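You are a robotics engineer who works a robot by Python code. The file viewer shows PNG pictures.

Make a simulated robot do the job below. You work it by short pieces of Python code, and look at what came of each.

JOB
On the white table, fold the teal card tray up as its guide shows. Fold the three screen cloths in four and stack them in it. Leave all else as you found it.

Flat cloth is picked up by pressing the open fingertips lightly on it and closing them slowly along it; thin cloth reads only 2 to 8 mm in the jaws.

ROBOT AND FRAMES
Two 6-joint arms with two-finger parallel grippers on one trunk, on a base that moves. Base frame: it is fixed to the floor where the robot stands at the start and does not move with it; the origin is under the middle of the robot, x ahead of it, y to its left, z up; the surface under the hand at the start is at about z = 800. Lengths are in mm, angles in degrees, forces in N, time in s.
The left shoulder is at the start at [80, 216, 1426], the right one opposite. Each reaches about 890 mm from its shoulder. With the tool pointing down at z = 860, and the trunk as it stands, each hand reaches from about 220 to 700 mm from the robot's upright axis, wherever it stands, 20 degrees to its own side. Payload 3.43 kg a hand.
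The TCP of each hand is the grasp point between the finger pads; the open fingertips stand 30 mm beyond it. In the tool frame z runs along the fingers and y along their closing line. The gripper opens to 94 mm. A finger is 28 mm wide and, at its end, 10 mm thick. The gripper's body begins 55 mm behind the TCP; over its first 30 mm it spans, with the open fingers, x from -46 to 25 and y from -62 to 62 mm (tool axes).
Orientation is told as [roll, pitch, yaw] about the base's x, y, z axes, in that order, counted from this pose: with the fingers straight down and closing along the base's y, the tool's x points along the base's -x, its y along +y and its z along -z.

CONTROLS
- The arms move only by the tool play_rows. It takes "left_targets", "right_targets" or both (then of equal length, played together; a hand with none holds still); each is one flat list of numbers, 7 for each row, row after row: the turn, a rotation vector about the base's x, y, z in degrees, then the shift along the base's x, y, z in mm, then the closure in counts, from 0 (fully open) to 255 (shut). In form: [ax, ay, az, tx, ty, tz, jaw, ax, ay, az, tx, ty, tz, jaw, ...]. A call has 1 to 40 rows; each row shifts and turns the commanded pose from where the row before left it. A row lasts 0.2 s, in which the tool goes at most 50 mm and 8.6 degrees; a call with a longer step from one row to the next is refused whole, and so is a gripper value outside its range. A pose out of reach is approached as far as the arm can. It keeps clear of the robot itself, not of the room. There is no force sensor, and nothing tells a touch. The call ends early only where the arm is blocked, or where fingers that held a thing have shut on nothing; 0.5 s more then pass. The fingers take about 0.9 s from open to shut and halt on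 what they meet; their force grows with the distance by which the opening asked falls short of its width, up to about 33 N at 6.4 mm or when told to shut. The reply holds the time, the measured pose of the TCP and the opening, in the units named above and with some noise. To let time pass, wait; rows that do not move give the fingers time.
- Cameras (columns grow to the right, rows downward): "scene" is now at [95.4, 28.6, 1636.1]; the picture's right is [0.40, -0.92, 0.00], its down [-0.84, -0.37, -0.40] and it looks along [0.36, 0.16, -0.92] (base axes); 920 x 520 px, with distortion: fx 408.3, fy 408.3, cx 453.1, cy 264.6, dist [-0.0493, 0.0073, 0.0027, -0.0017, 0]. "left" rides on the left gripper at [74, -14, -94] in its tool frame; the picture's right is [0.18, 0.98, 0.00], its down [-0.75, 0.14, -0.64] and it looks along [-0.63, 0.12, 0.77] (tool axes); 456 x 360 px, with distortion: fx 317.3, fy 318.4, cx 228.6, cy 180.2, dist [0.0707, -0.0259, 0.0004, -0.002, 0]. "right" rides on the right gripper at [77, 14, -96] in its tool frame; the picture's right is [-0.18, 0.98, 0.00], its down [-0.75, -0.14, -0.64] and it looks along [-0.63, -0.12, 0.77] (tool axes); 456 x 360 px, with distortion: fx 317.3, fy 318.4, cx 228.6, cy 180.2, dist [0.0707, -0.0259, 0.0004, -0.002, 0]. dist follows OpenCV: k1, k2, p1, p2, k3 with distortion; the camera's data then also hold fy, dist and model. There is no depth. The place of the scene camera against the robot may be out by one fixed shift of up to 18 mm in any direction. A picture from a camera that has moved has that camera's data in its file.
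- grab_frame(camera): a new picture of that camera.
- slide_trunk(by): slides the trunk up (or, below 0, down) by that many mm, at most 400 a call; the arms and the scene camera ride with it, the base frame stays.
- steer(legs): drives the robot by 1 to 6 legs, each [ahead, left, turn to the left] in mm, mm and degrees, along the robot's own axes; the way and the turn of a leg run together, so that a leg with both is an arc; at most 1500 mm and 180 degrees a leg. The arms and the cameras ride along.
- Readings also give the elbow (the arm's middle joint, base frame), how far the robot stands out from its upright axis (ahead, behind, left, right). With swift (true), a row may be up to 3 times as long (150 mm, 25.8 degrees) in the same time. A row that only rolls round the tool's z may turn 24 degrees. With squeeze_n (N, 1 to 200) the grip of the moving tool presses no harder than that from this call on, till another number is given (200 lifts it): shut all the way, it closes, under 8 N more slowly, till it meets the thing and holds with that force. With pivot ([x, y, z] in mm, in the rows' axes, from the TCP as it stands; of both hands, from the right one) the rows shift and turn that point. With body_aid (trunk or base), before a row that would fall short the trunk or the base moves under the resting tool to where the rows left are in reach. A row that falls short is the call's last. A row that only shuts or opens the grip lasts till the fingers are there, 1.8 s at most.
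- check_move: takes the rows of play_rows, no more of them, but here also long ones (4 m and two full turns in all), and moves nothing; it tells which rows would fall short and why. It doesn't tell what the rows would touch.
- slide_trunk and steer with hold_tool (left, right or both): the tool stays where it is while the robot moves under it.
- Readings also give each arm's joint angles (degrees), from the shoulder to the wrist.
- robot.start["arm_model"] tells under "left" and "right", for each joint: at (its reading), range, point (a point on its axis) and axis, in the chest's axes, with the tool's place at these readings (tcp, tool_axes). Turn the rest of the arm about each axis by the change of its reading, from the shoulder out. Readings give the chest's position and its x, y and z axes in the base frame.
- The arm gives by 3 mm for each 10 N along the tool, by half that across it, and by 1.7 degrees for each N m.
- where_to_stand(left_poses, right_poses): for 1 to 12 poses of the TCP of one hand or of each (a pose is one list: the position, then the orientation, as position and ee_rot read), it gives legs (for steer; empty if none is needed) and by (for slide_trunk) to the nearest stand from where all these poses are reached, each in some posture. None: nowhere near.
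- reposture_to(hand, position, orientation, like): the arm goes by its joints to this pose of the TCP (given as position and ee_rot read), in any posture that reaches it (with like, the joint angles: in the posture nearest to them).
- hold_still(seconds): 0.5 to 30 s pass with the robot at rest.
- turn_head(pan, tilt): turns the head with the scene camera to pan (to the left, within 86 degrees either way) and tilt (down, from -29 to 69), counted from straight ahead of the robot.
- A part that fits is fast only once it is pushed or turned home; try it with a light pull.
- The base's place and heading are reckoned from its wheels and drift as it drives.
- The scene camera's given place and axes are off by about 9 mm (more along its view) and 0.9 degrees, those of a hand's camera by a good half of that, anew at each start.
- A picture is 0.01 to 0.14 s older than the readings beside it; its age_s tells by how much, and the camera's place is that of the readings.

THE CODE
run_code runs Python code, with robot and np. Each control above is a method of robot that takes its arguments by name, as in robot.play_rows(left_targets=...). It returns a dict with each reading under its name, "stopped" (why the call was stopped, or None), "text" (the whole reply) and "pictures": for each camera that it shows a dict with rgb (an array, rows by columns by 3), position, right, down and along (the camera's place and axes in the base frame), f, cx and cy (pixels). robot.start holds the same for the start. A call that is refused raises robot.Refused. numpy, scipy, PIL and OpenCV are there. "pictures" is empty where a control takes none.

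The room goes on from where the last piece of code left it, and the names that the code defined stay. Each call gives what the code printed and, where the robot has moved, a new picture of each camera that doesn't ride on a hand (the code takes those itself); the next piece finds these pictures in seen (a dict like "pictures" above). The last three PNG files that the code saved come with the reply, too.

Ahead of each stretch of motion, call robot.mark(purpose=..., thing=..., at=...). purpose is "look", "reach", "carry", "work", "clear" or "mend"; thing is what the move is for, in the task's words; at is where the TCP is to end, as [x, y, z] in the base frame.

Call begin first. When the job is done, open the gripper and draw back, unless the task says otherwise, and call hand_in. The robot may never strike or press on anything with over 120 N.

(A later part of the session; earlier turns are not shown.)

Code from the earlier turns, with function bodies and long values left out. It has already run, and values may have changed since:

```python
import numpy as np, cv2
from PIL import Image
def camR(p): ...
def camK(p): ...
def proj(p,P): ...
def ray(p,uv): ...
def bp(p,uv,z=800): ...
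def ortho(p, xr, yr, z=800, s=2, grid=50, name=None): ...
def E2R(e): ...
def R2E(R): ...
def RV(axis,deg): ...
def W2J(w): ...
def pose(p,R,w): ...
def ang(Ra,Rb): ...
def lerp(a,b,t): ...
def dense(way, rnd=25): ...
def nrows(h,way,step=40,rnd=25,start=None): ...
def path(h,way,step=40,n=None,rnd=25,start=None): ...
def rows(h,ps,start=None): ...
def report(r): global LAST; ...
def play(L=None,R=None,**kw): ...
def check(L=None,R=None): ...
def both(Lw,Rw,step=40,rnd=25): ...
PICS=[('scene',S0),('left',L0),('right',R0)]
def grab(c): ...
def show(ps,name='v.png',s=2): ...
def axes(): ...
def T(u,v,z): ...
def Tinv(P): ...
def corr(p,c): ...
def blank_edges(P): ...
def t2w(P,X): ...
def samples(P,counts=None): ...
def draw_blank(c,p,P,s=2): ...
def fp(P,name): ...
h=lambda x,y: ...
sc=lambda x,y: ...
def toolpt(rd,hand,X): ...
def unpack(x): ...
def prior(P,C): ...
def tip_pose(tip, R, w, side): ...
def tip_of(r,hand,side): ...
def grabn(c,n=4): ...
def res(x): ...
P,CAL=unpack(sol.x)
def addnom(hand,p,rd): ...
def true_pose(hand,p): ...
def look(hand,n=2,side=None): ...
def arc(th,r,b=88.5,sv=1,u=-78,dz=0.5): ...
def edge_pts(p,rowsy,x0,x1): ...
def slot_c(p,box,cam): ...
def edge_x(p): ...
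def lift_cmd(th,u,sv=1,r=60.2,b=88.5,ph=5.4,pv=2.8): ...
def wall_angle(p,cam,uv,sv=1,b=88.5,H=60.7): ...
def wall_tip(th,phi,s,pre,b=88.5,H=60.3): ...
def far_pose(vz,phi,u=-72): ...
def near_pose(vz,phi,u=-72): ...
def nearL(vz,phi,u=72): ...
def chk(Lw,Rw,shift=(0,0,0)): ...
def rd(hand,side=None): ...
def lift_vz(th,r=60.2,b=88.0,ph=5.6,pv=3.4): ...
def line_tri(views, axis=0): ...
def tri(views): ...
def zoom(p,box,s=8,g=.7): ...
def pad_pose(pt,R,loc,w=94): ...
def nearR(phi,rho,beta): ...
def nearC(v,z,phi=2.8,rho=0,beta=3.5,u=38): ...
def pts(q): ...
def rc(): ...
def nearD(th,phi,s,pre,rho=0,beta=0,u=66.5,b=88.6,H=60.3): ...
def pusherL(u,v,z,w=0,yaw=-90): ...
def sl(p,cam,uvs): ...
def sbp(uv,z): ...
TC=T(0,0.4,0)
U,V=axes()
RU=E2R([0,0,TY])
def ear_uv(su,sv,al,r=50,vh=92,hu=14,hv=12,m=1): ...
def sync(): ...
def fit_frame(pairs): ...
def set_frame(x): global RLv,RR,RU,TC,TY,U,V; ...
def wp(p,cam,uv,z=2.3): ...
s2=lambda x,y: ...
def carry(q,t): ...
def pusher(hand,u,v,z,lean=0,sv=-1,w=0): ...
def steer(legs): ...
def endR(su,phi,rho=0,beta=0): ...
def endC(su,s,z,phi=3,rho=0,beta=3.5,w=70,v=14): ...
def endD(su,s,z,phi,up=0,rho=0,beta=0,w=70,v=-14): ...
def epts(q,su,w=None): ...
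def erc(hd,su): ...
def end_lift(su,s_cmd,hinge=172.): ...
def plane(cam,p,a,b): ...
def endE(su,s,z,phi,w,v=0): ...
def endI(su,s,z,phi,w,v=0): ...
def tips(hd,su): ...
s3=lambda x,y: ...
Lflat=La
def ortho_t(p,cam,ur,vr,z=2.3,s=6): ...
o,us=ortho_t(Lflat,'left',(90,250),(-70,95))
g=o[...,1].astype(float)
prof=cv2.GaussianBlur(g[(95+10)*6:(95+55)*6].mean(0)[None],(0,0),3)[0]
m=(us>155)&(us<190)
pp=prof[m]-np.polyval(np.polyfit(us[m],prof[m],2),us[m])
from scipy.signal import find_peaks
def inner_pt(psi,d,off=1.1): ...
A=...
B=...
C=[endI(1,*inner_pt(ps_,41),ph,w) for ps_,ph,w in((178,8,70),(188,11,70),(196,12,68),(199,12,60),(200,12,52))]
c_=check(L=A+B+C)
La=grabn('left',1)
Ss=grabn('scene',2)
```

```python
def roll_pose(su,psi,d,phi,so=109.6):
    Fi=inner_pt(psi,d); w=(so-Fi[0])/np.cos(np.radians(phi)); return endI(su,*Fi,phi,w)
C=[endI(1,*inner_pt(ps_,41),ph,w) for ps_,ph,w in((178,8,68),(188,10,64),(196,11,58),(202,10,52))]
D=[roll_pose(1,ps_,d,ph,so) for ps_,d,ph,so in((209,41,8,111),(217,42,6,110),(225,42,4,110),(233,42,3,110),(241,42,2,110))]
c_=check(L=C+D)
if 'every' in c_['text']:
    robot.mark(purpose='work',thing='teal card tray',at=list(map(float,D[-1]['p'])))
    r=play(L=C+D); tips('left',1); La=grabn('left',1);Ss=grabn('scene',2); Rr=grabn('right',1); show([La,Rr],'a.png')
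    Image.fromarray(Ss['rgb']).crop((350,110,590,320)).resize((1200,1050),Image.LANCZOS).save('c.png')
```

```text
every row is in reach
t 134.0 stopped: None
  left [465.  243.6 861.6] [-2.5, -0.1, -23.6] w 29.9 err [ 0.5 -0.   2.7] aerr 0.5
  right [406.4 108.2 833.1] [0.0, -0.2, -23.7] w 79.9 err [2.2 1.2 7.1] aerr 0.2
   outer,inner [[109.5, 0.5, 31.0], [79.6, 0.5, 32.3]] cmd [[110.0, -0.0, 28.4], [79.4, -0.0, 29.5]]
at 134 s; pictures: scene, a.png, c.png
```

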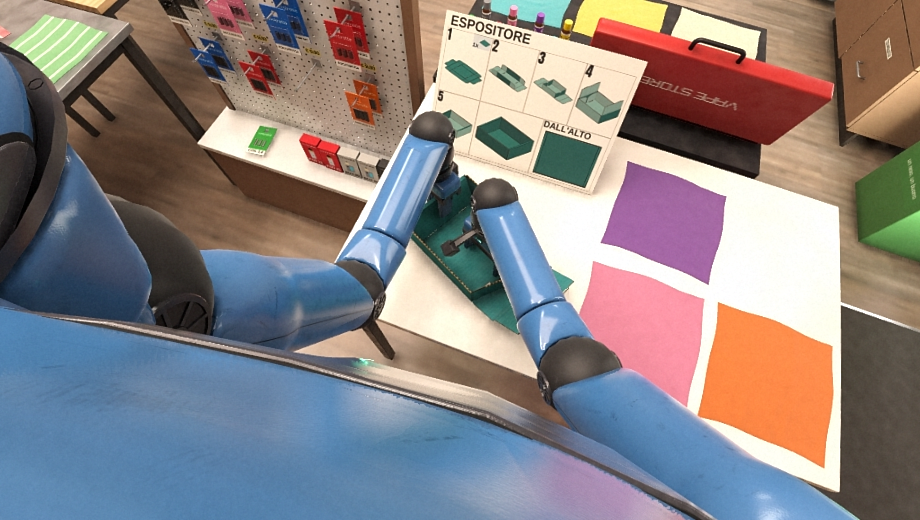

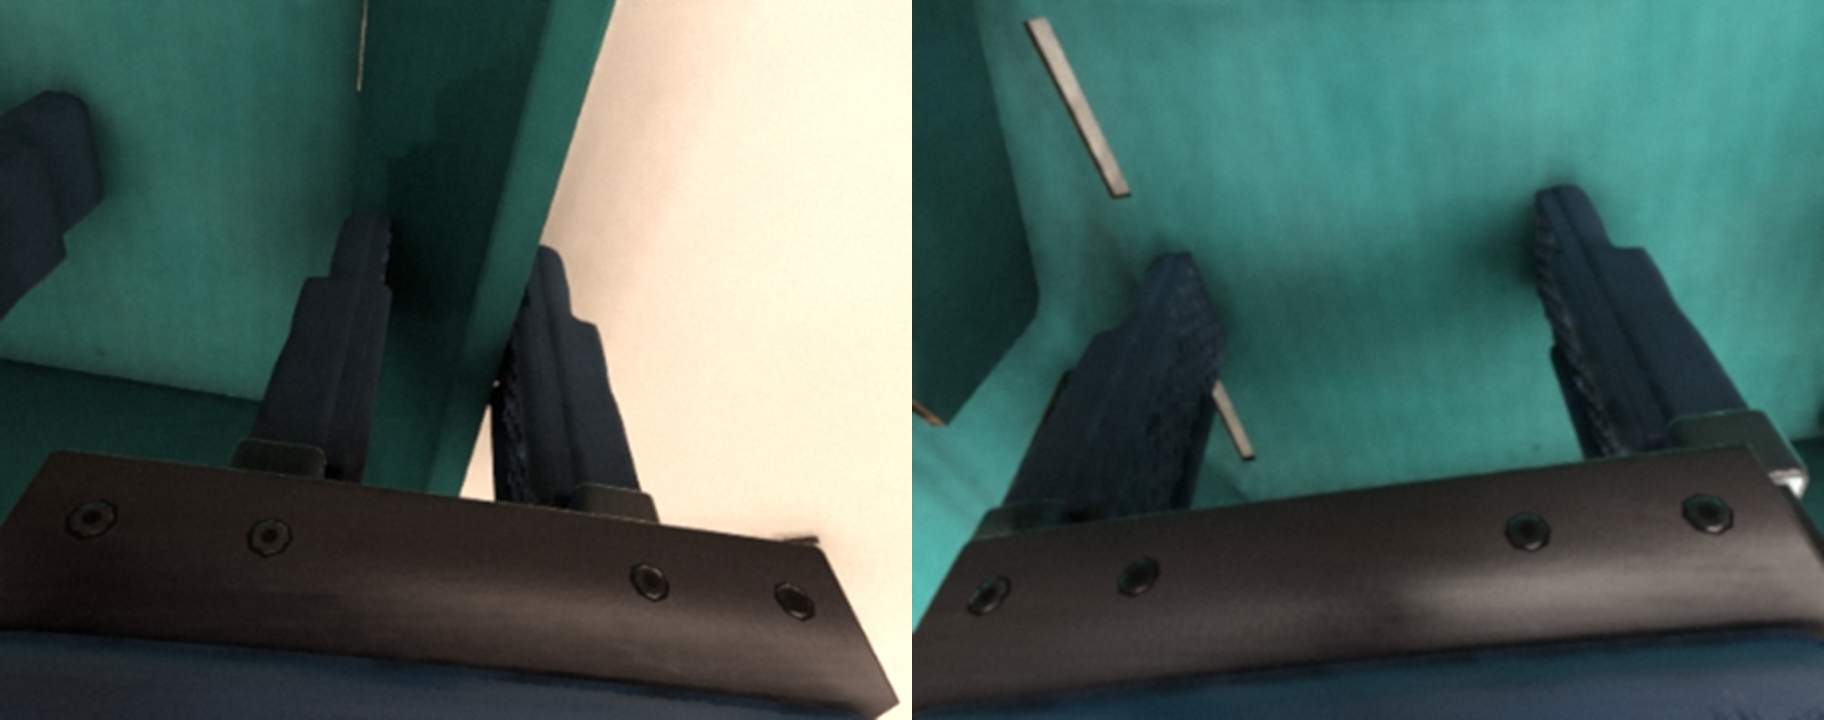

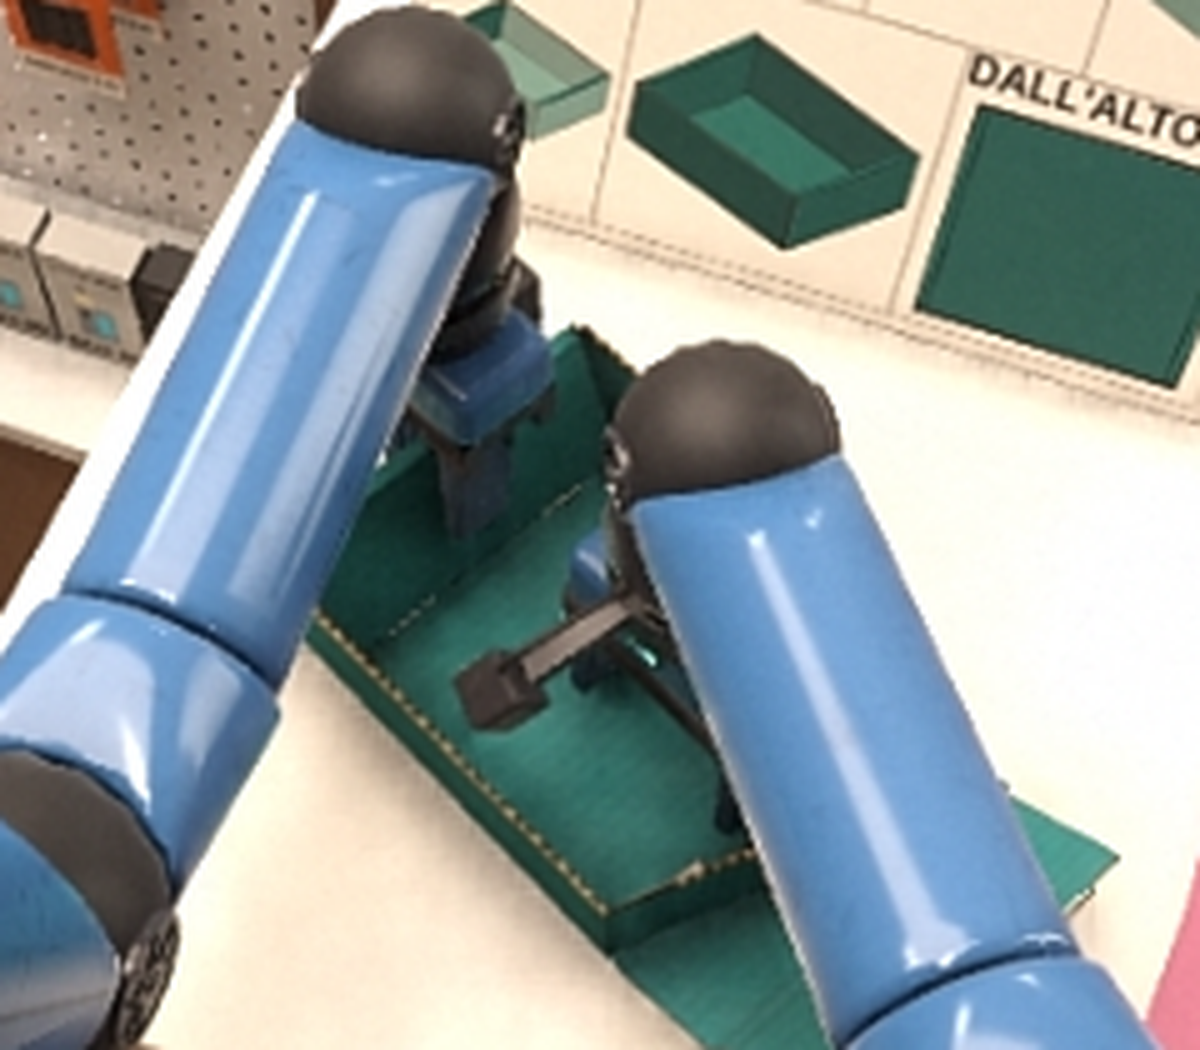

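```python
D2=[roll_pose(1,ps_,d,ph,110) for ps_,d,ph in((248,42,1.5),(255,42,1),(261,42,.5))]
D2+=[pose(T(104,0,51.5),RU,12),pose(T(105,0,51),RU,0),pose(T(105,0,51),RU,0)]
print([round(q_['w'],1) for q_ in D2])
robot.mark(purpose='work',thing='teal card tray',at=list(map(float,D2[-1]['p'])))
r=play(L=D2,squeeze_n=18); print(r['text']); tips('left',1); La=grabn('left',2);Ss=grabn('scene',2); show([La],'a.png')
Image.fromarray(Ss['rgb']).crop((350,110,590,320)).resize((1200,1050),Image.LANCZOS).save('c.png')
```

```text
[26.1, 21.4, 17.1, 12.0, 0.0, 0.0]
t 135.3 stopped: None
  left [466.3 247.5 856.6] [-1.9, -0.2, -23.7] w 23.0 err [-1.9 -4.6  5.6] aerr 1.9
  right [406.3 108.2 833.1] [0.0, -0.3, -23.7] w 79.9 err [2.1 1.2 7.1] aerr 0.3
time: 135.3
left_position: [466.3, 247.5, 856.6]
left_ee_rot: [-1.9, -0.2, -23.7]
left_width: 23.0
left_joint angles: [5.0, 15.2, 0.0, 76.7, 1.8, -92.8, -28.7]
left_elbow: [154.0, 227.0, 1086.0]
right_position: [406.3, 108.2, 833.1]
right_ee_rot: [0.0, -0.3, -23.7]
right_width: 79.9
right_joint angles: [-40.2, 26.4, 0.0, 55.6, -0.2, -82.0, 64.0]
right_elbow: [172.0, -90.0, 1118.0]
left joints allow a turn about the tool's z of: [140.0, -200.0]
trunk travel left (down, up): [-758.0, 82.0]
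robot x, y, heading: [-55.3, 1.3, 0.3]
stands out: [570.0, 370.0, 300.0, 320.0]
chest position: [-60.1, -2.1, 1426.0]
chest axes: [[1.0, 0.0013, 0.0026], [-0.0013, 1.0, 0.0015], [-0.0026, -0.0015, 1.0]]
head pan, tilt: [23.6, 66.6]
   outer,inner [[110.5, 0.2, 26.2], [87.5, 0.1, 27.0]] cmd [[105.0, -0.0, 21.0], [105.0, -0.0, 21.0]]
at 135 s; pictures: scene, a.png, c.png
```

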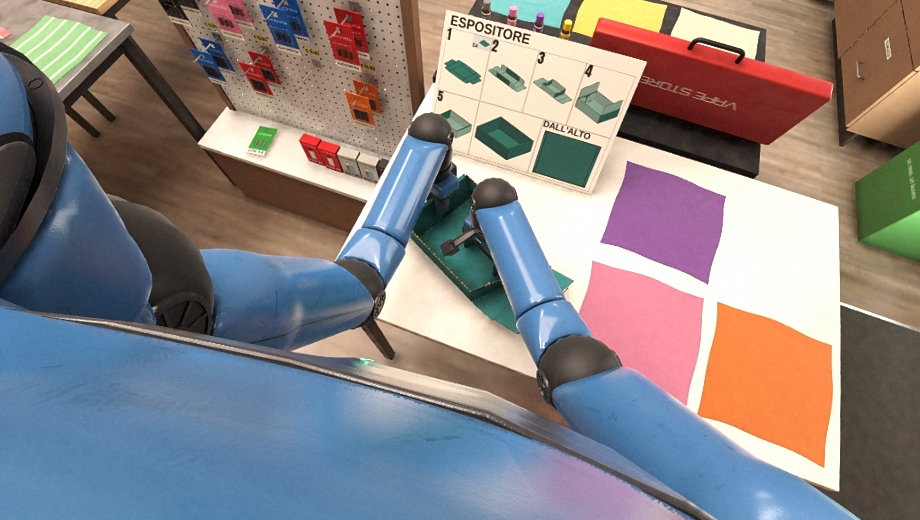

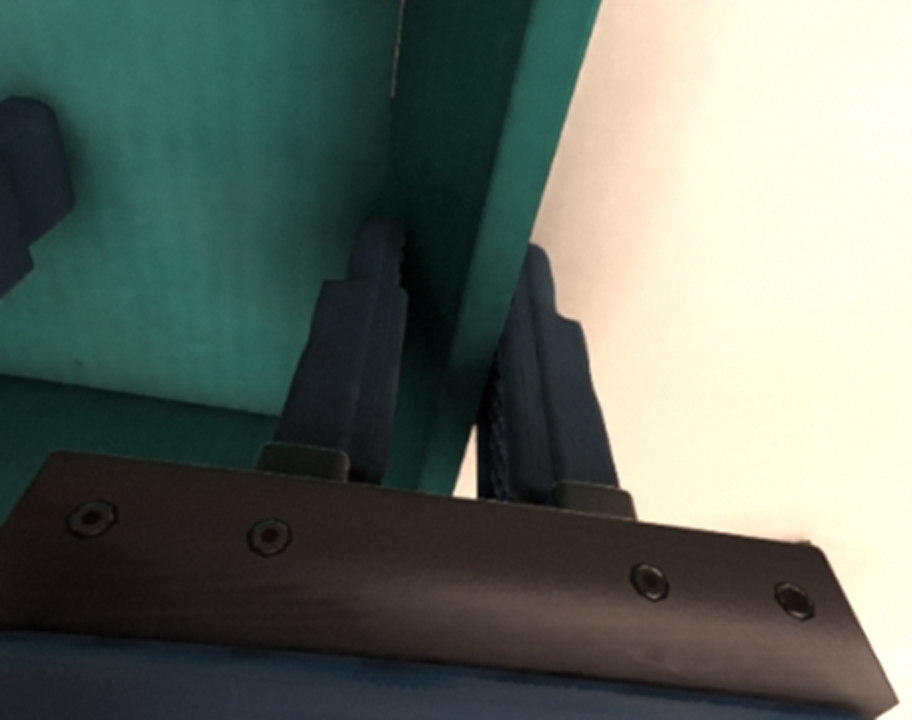

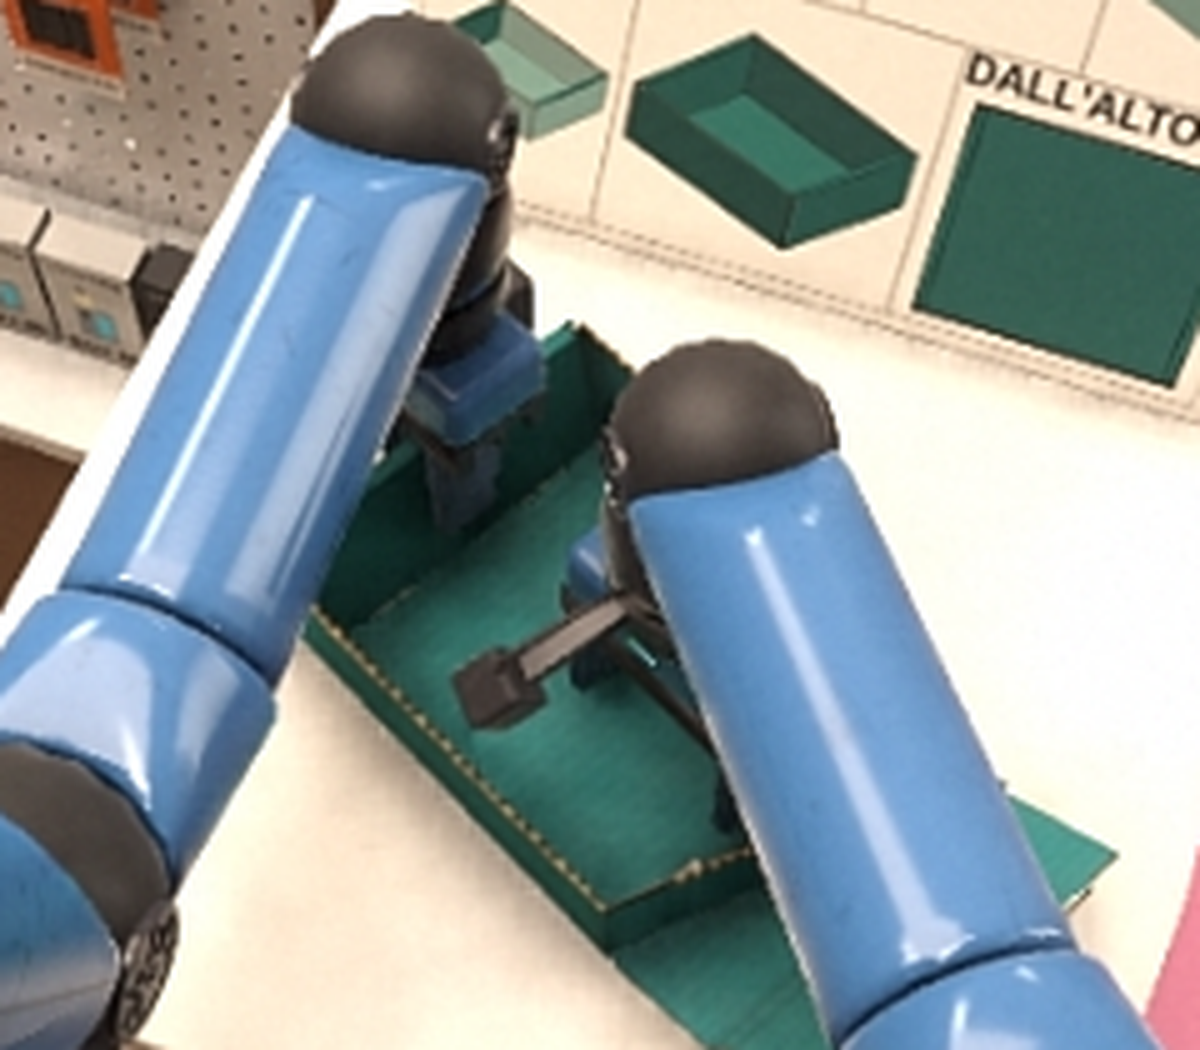

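```python
D3=[pose(T(103.5,0,55),RU,0),pose(T(103.5,0,57.5),RU,0),pose(T(104,0,58),RU,0)]
r=play(L=D3,squeeze_n=33); tips('left',1); La=grabn('left',2);Ss=grabn('scene',2); show([La],'a.png')
Image.fromarray(Ss['rgb']).crop((350,110,590,320)).resize((1200,1050),Image.LANCZOS).save('c.png')
```

```text
t 136.6 stopped: None
  left [467.3 250.6 858.6] [-1.7, -0.2, -23.6] w 14.0 err [-0.5 -0.6  0.6] aerr 1.7
  right [406.4 108.3 833. ] [0.0, -0.2, -23.7] w 79.6 err [2.2 1.3 7. ] aerr 0.2
   outer,inner [[109.3, -0.2, 28.4], [95.3, -0.2, 28.8]] cmd [[104.0, -0.0, 28.0], [104.0, -0.0, 28.0]]
at 137 s; pictures: scene, a.png, c.png
```

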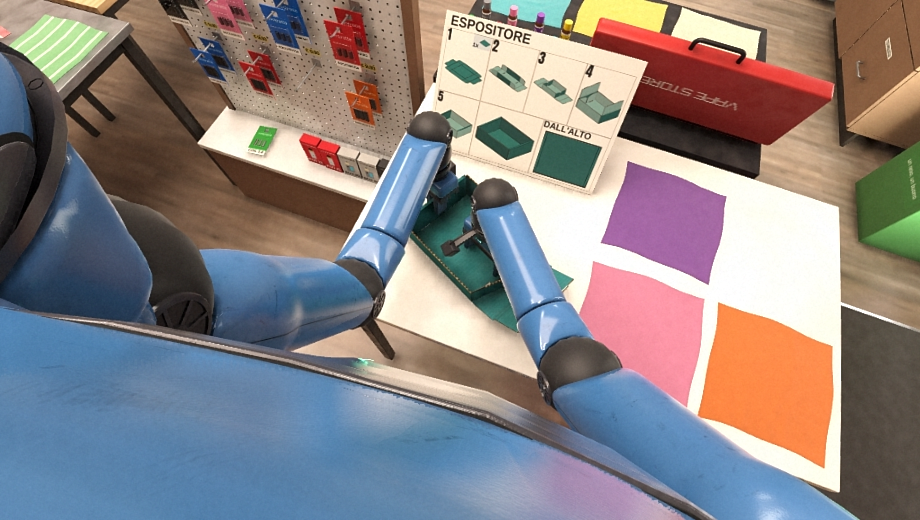

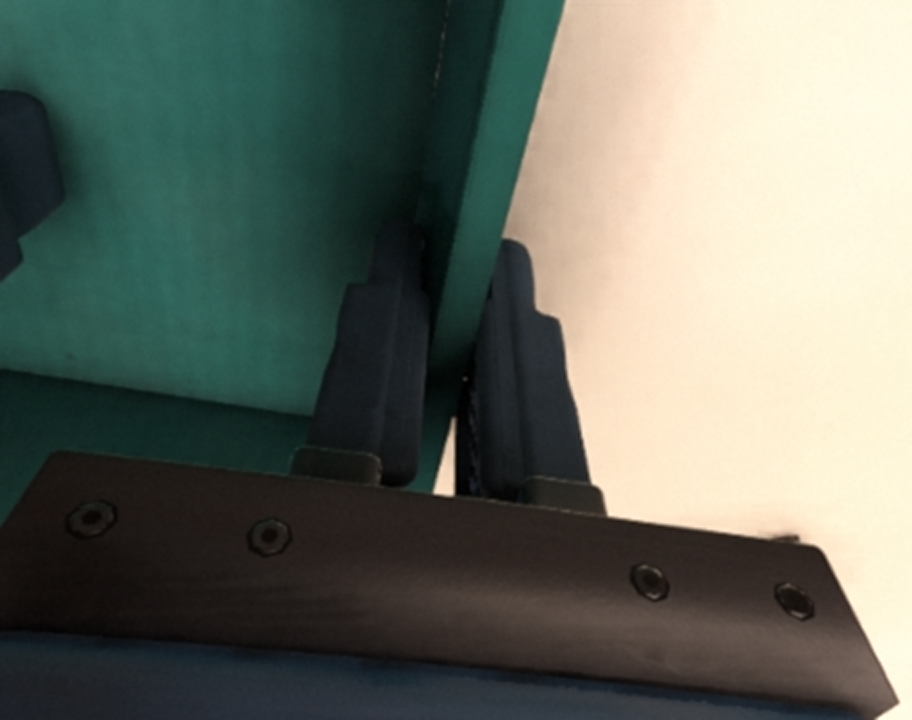

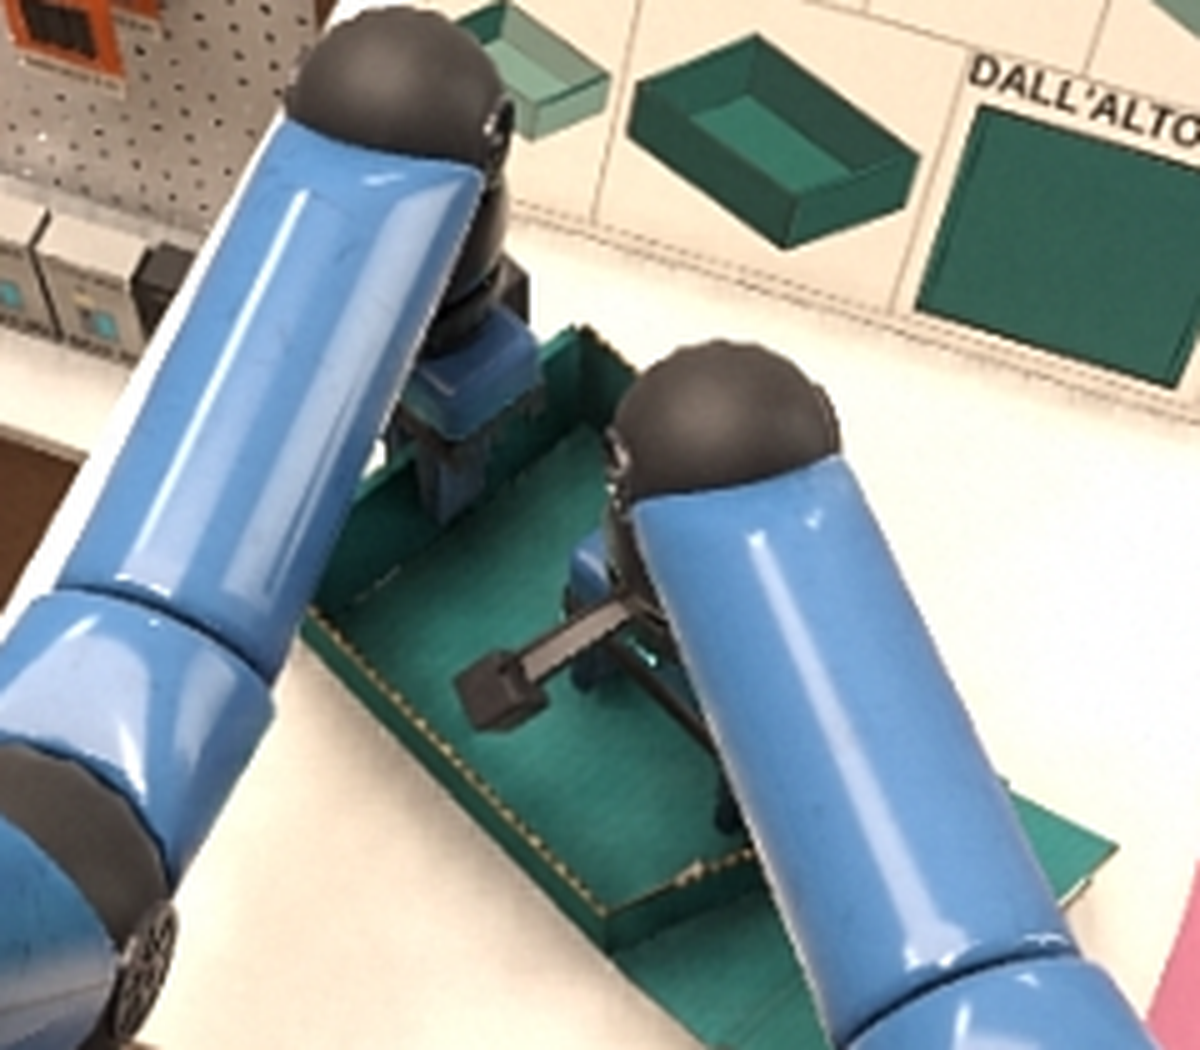

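```python
D4=[pose(T(102,0,58),RU,19),pose(T(101,0,57),RU,19),pose(T(101,0,50),RU,19),pose(T(101,0,42),RU,19),pose(T(101,0,37.5),RU,19)]
r=play(L=D4); tips('left',1)
D5=[pose(T(102.5,0,39),RU,0),pose(T(104,0,40),RU,0),pose(T(104.5,0,40.5),RU,0),pose(T(104.5,0,40.5),RU,0)]
r=play(L=D5); tips('left',1); La=grabn('left',2);Ss=grabn('scene',2); show([La],'a.png')
Image.fromarray(Ss['rgb']).crop((350,110,590,320)).resize((1200,1050),Image.LANCZOS).save('c.png')
```

```text
t 138.1 stopped: None
  left [466.9 248.6 840. ] [-0.2, -0.3, -23.5] w 20.5 err [0.3 0.1 2.5] aerr 0.4
  right [406.4 108.3 833.1] [0.0, -0.2, -23.7] w 79.9 err [2.2 1.3 7.1] aerr 0.2
   outer,inner [[111.4, 0.3, 10.0], [90.9, 0.3, 10.0]] cmd [[110.5, 0.0, 7.5], [91.5, -0.0, 7.5]]
t 139.9 stopped: None
  left [467.9 251.5 840.1] [0.0, -0.2, -23.5] w 13.0 err [-0.1 -0.2 -0.4] aerr 0.2
  right [406.4 108.3 833. ] [0.0, -0.1, -23.6] w 79.6 err [2.2 1.3 7. ] aerr 0.2
   outer,inner [[110.8, 0.0, 10.1], [97.8, 0.0, 10.1]] cmd [[104.5, -0.0, 10.5], [104.5, -0.0, 10.5]]
at 140 s; pictures: scene, a.png, c.png
```

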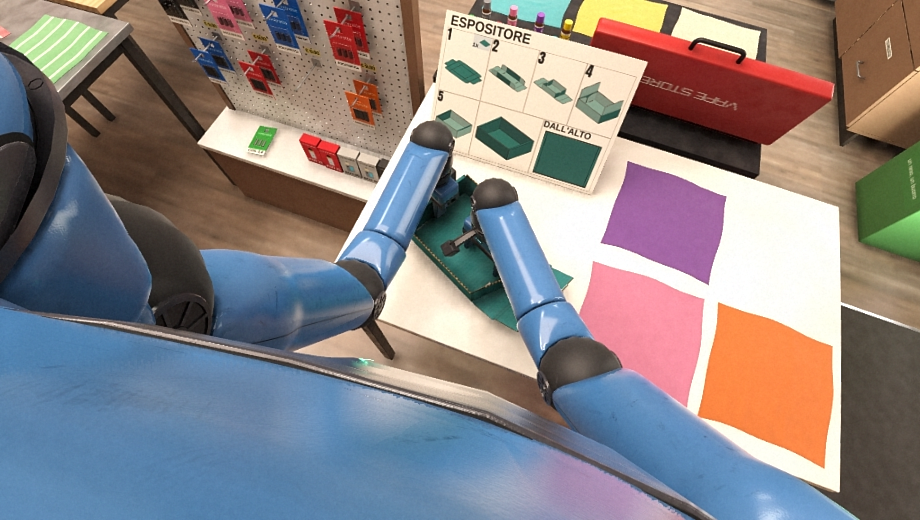

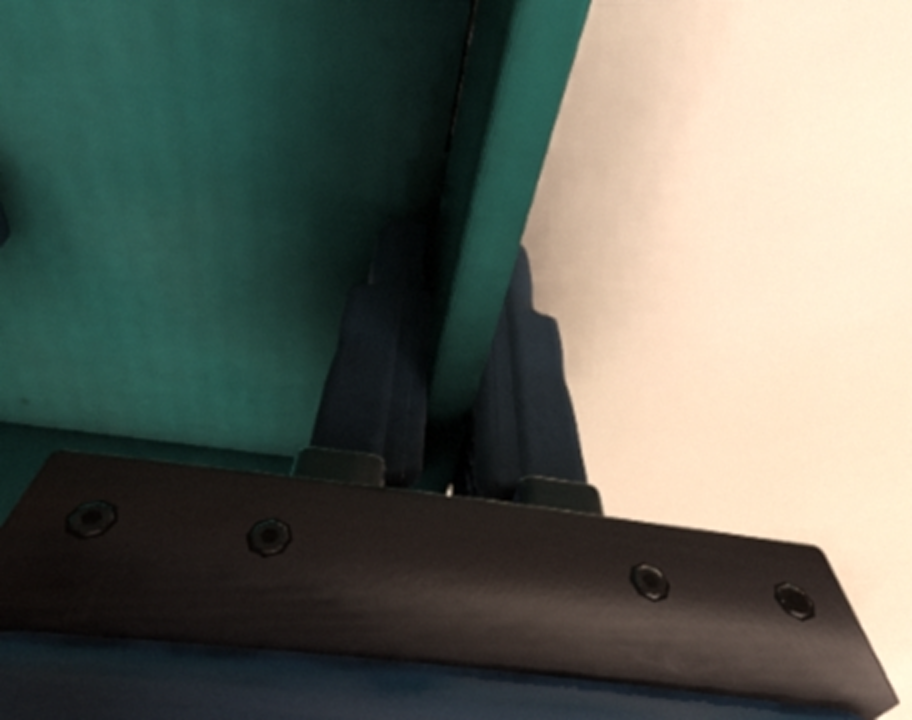

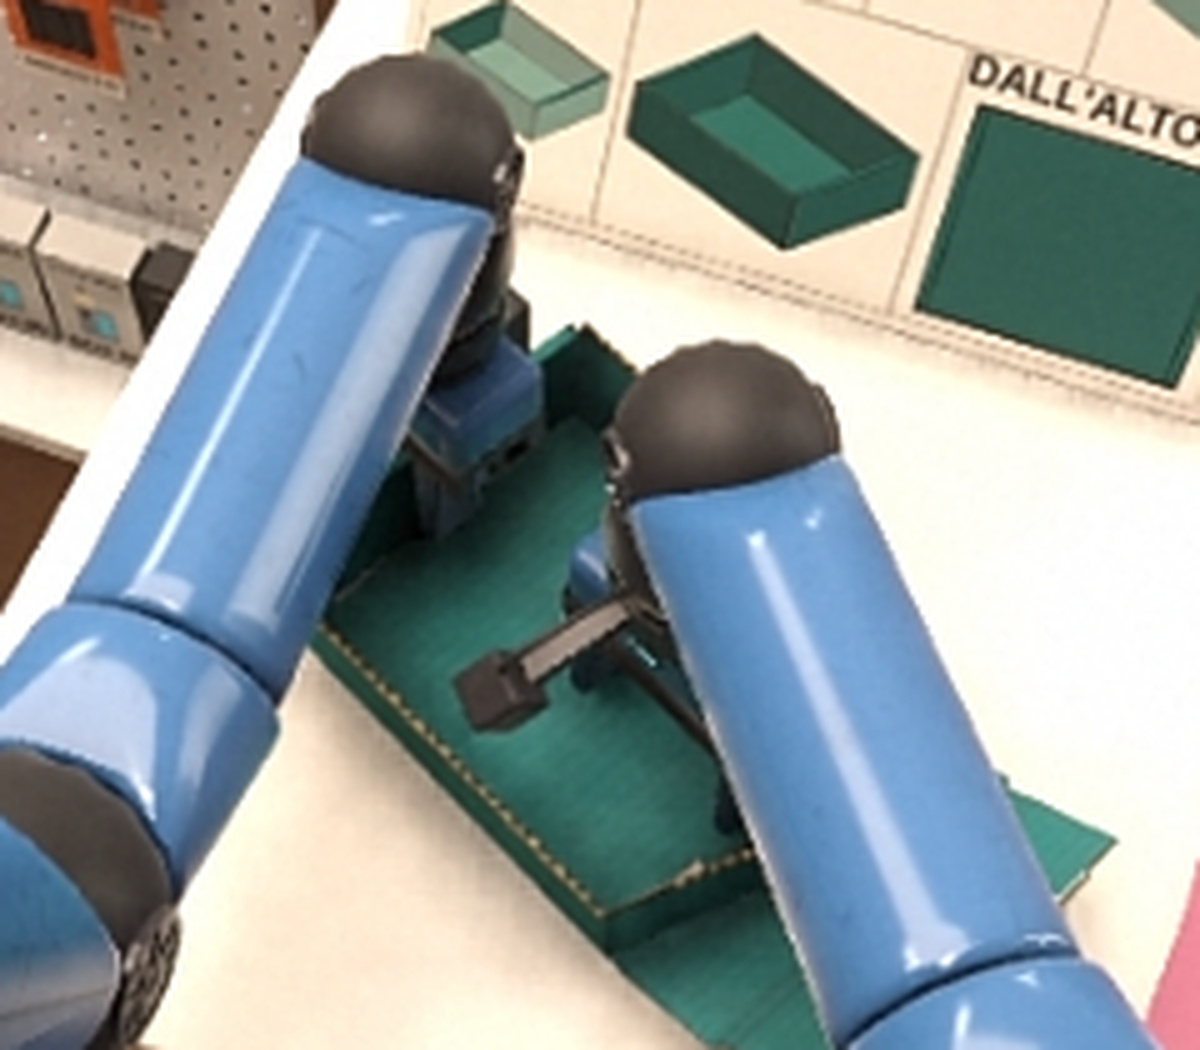

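```python
def rim_pose(su,phi,dz=0,s=104.3,w=0): return pad_pose(T(su*s,0,65+dz),endR(su,phi),(0,0,30-55),w)
D6=[rim_pose(1,-2,0),rim_pose(1,-4,0),rim_pose(1,-6,-1),rim_pose(1,-6.5,-3)]
robot.mark(purpose='work',thing='teal card tray',at=list(map(float,D6[-1]['p'])))
r=play(L=D6); tips('left',1); La2=grabn('left',3);Ss=grabn('scene',3)
Image.fromarray(np.hstack([zoom(La,(180,0,320,200),5,.5),zoom(La2,(180,0,320,200),5,.5)])).save('a.png')
Image.fromarray(zoom(Ss,(400,165,500,255),12,.6)).save('c.png')
```

```text
t 140.9 stopped: None
  left [468.4 252.4 839.9] [4.2, -0.2, -23.6] w 14.4 err [-0.7 -1.7  2.7] aerr 2.3
  right [406.7 108.7 833.1] [0.0, 0.0, -23.6] w 79.6 err [2.5 1.7 7.1] aerr 0.1
   outer,inner [[114.7, 0.1, 10.5], [100.3, 0.1, 9.5]] cmd [[110.5, 0.0, 7.4], [110.5, 0.0, 7.4]]
at 141 s; pictures: scene, a.png, c.png
```

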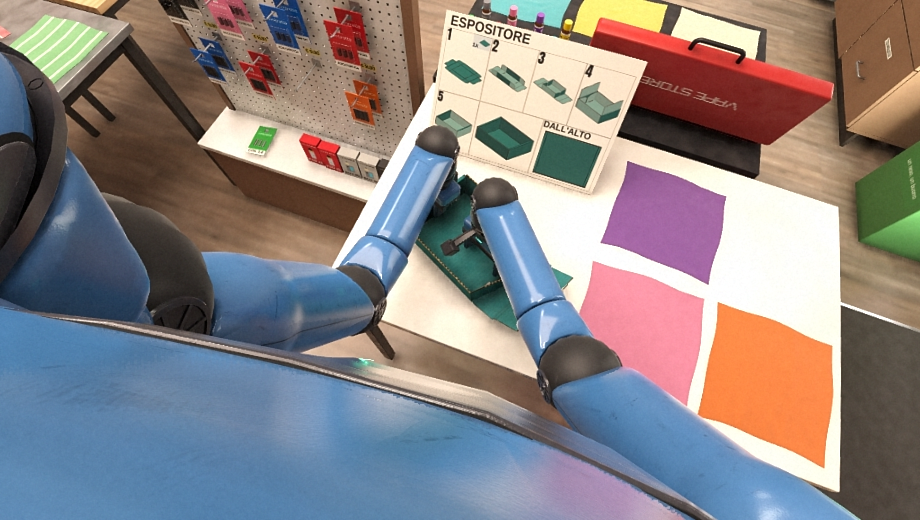

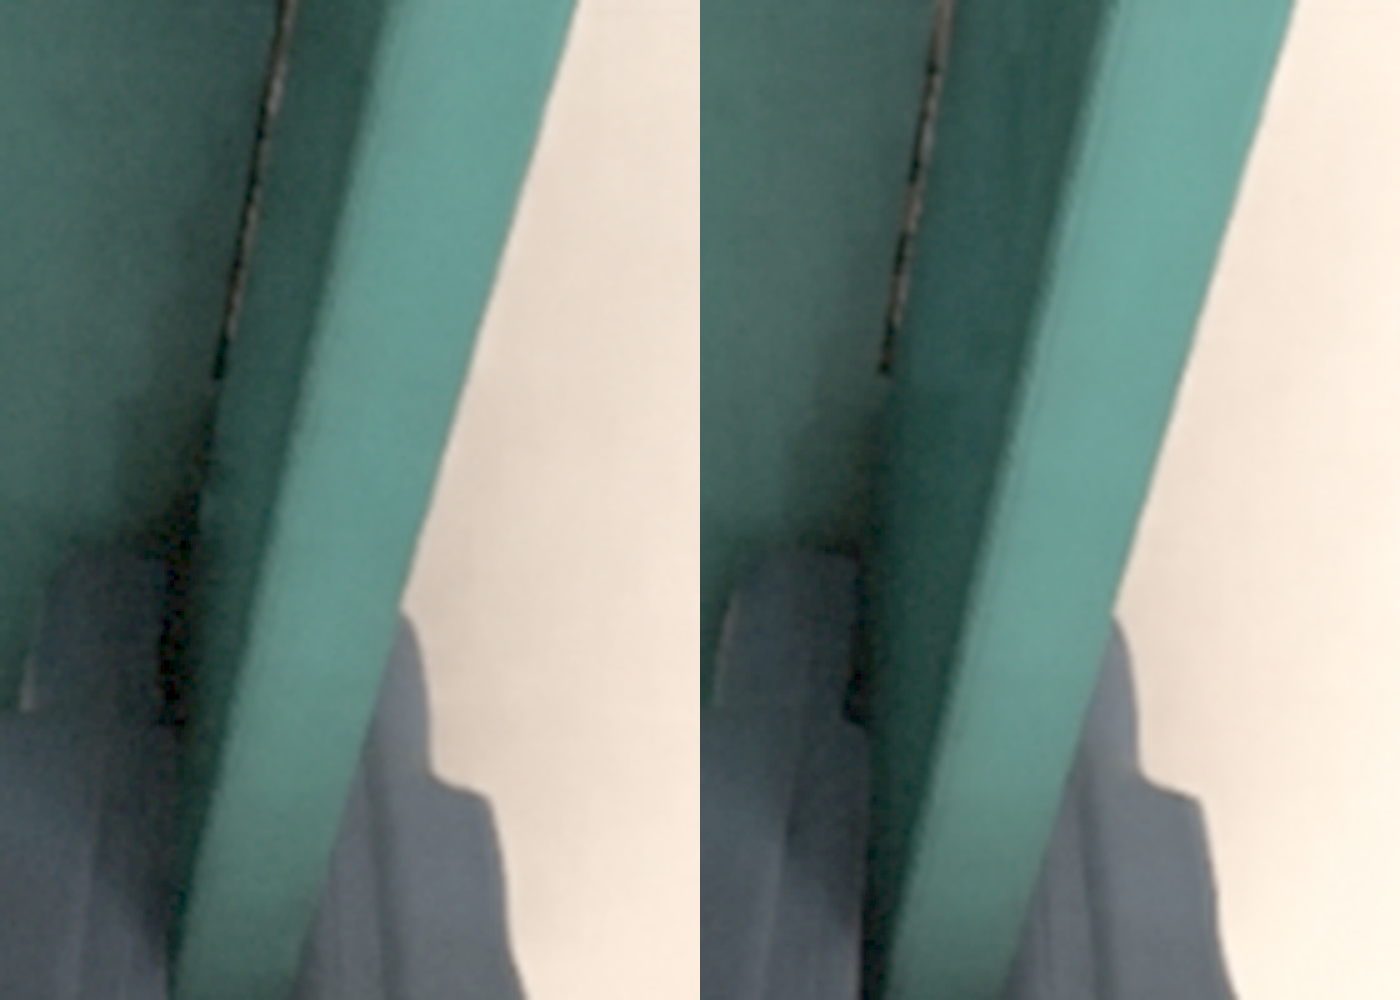

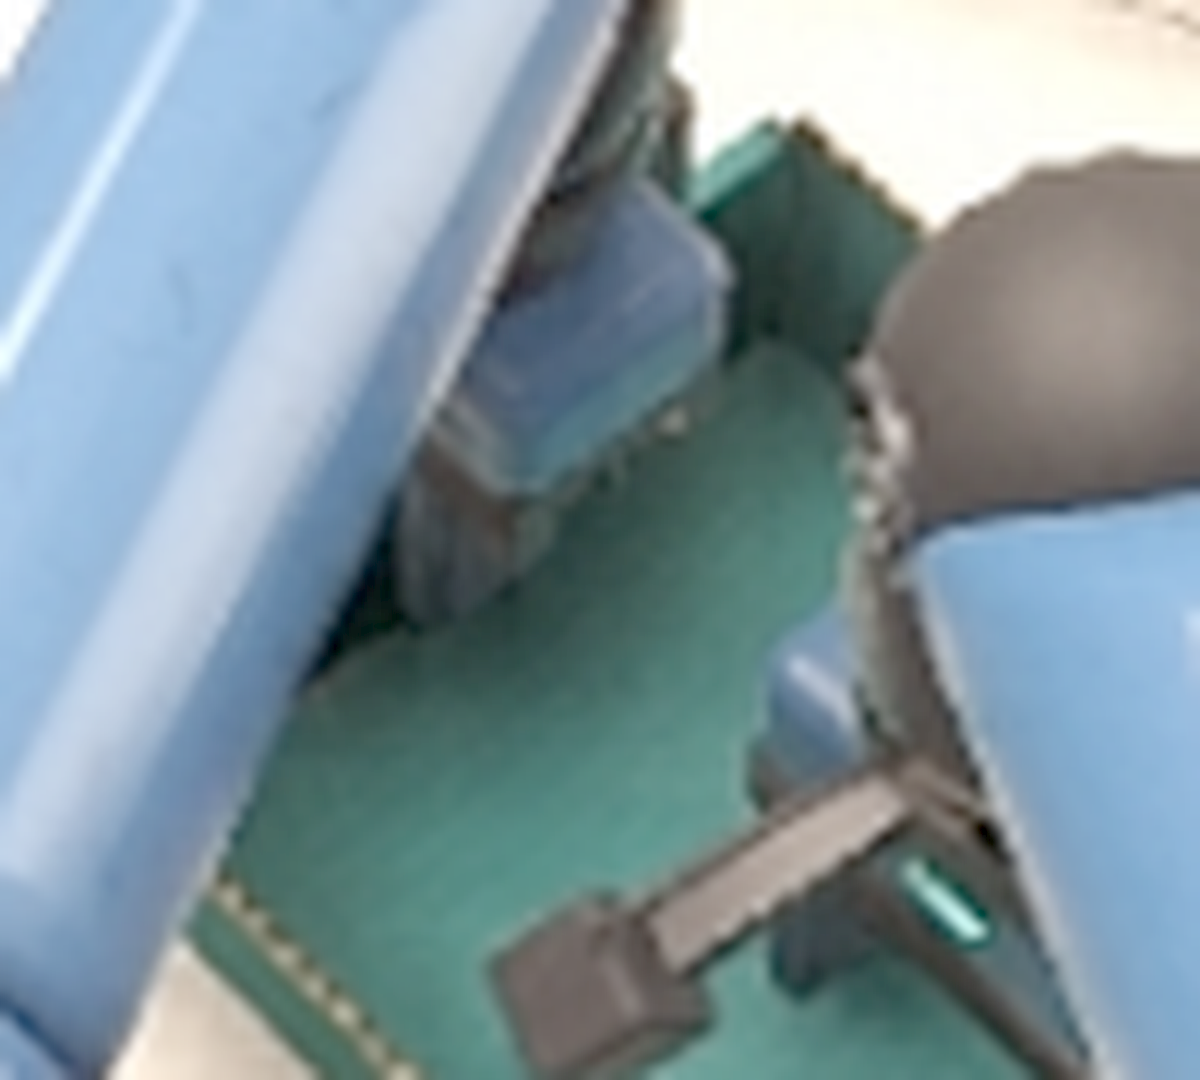

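```python
D7=[rim_pose(1,-3,0,w=22),rim_pose(1,-1,2,w=30),pose(T(102,0,60),RU,32),pose(T(100,0,90),RU,32),pose(T(99,0,106),RU,28)]
robot.mark(purpose='work',thing='teal card tray',at=list(map(float,T(100,0,92))))
r=play(L=D7); tips('left',1); La=grabn('left',3);Ss=grabn('scene',3)
show([La],'a.png',3)
Image.fromarray(zoom(Ss,(390,160,510,265),10,.6)).save('c.png')
```

```text
t 142.6 stopped: None
  left [466.  247.  906.9] [-0.4, 0.0, -23.5] w 28.4 err [0.2 0.4 0.9] aerr 0.4
  right [406.8 109.  833. ] [0.0, 0.0, -23.6] w 79.6 err [2.6 2.  7. ] aerr 0.1
   outer,inner [[113.4, -0.0, 76.8], [85.0, 0.0, 77.0]] cmd [[113.0, -0.0, 76.0], [85.0, 0.0, 76.0]]
at 143 s; pictures: scene, a.png, c.png
```

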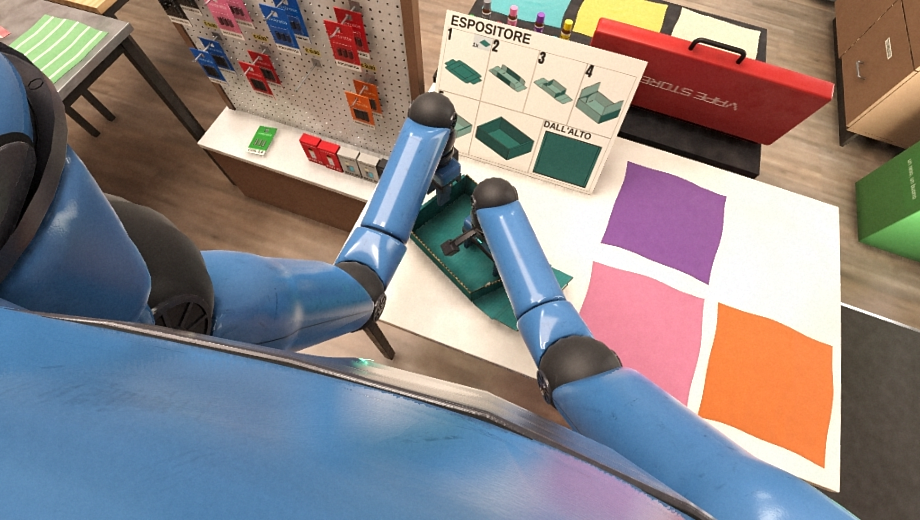

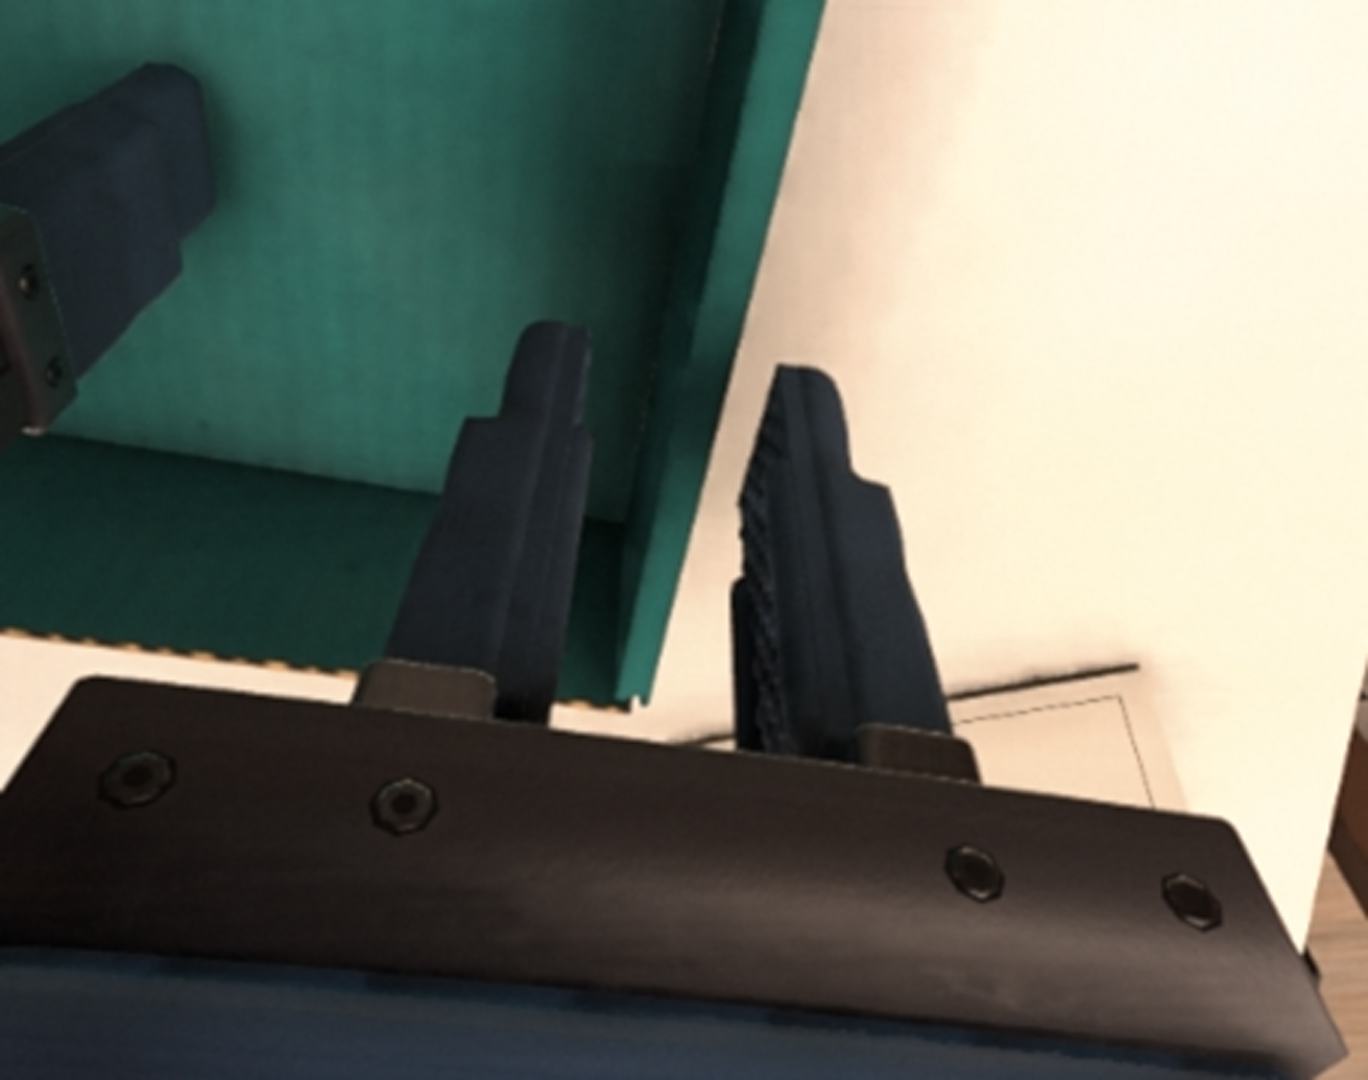

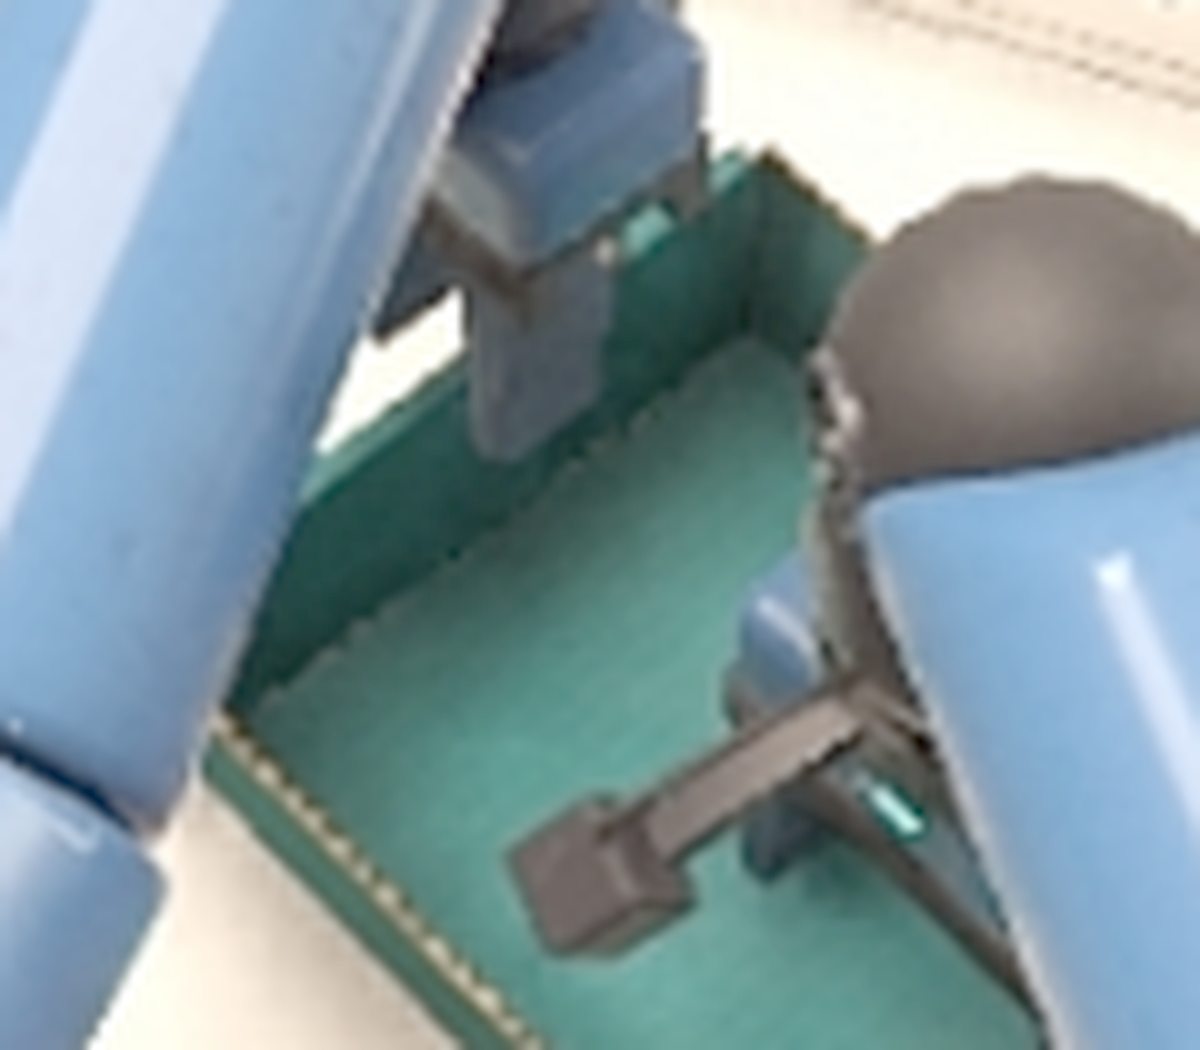

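```python
Lp=[pose(T(101,0,105),RU,12),pose(T(103,0,103),RU,0),pose(T(103,0,99),RU,0),pose(T(103,0,95),RU,0),pose(T(103,0,91),RU,0)]
robot.mark(purpose='work',thing='teal card tray',at=list(map(float,Lp[-1]['p'])))
r=play(L=Lp,squeeze_n=200); tips('left',1); La=grabn('left',3)
show([La],'a.png',3)
```

```text
t 143.9 stopped: None
  left [467.2 250.3 897.6] [-0.2, 0.0, -23.5] w 0.0 err [-0.2  0.   6.6] aerr 0.2
  right [406.8 109.  833.1] [0.0, -0.1, -23.6] w 79.6 err [2.6 2.  7.1] aerr 0.2
   outer,inner [[102.8, -0.2, 67.6], [102.8, -0.2, 67.6]] cmd [[103.0, -0.0, 61.0], [103.0, -0.0, 61.0]]
at 144 s; pictures: scene, a.png
```

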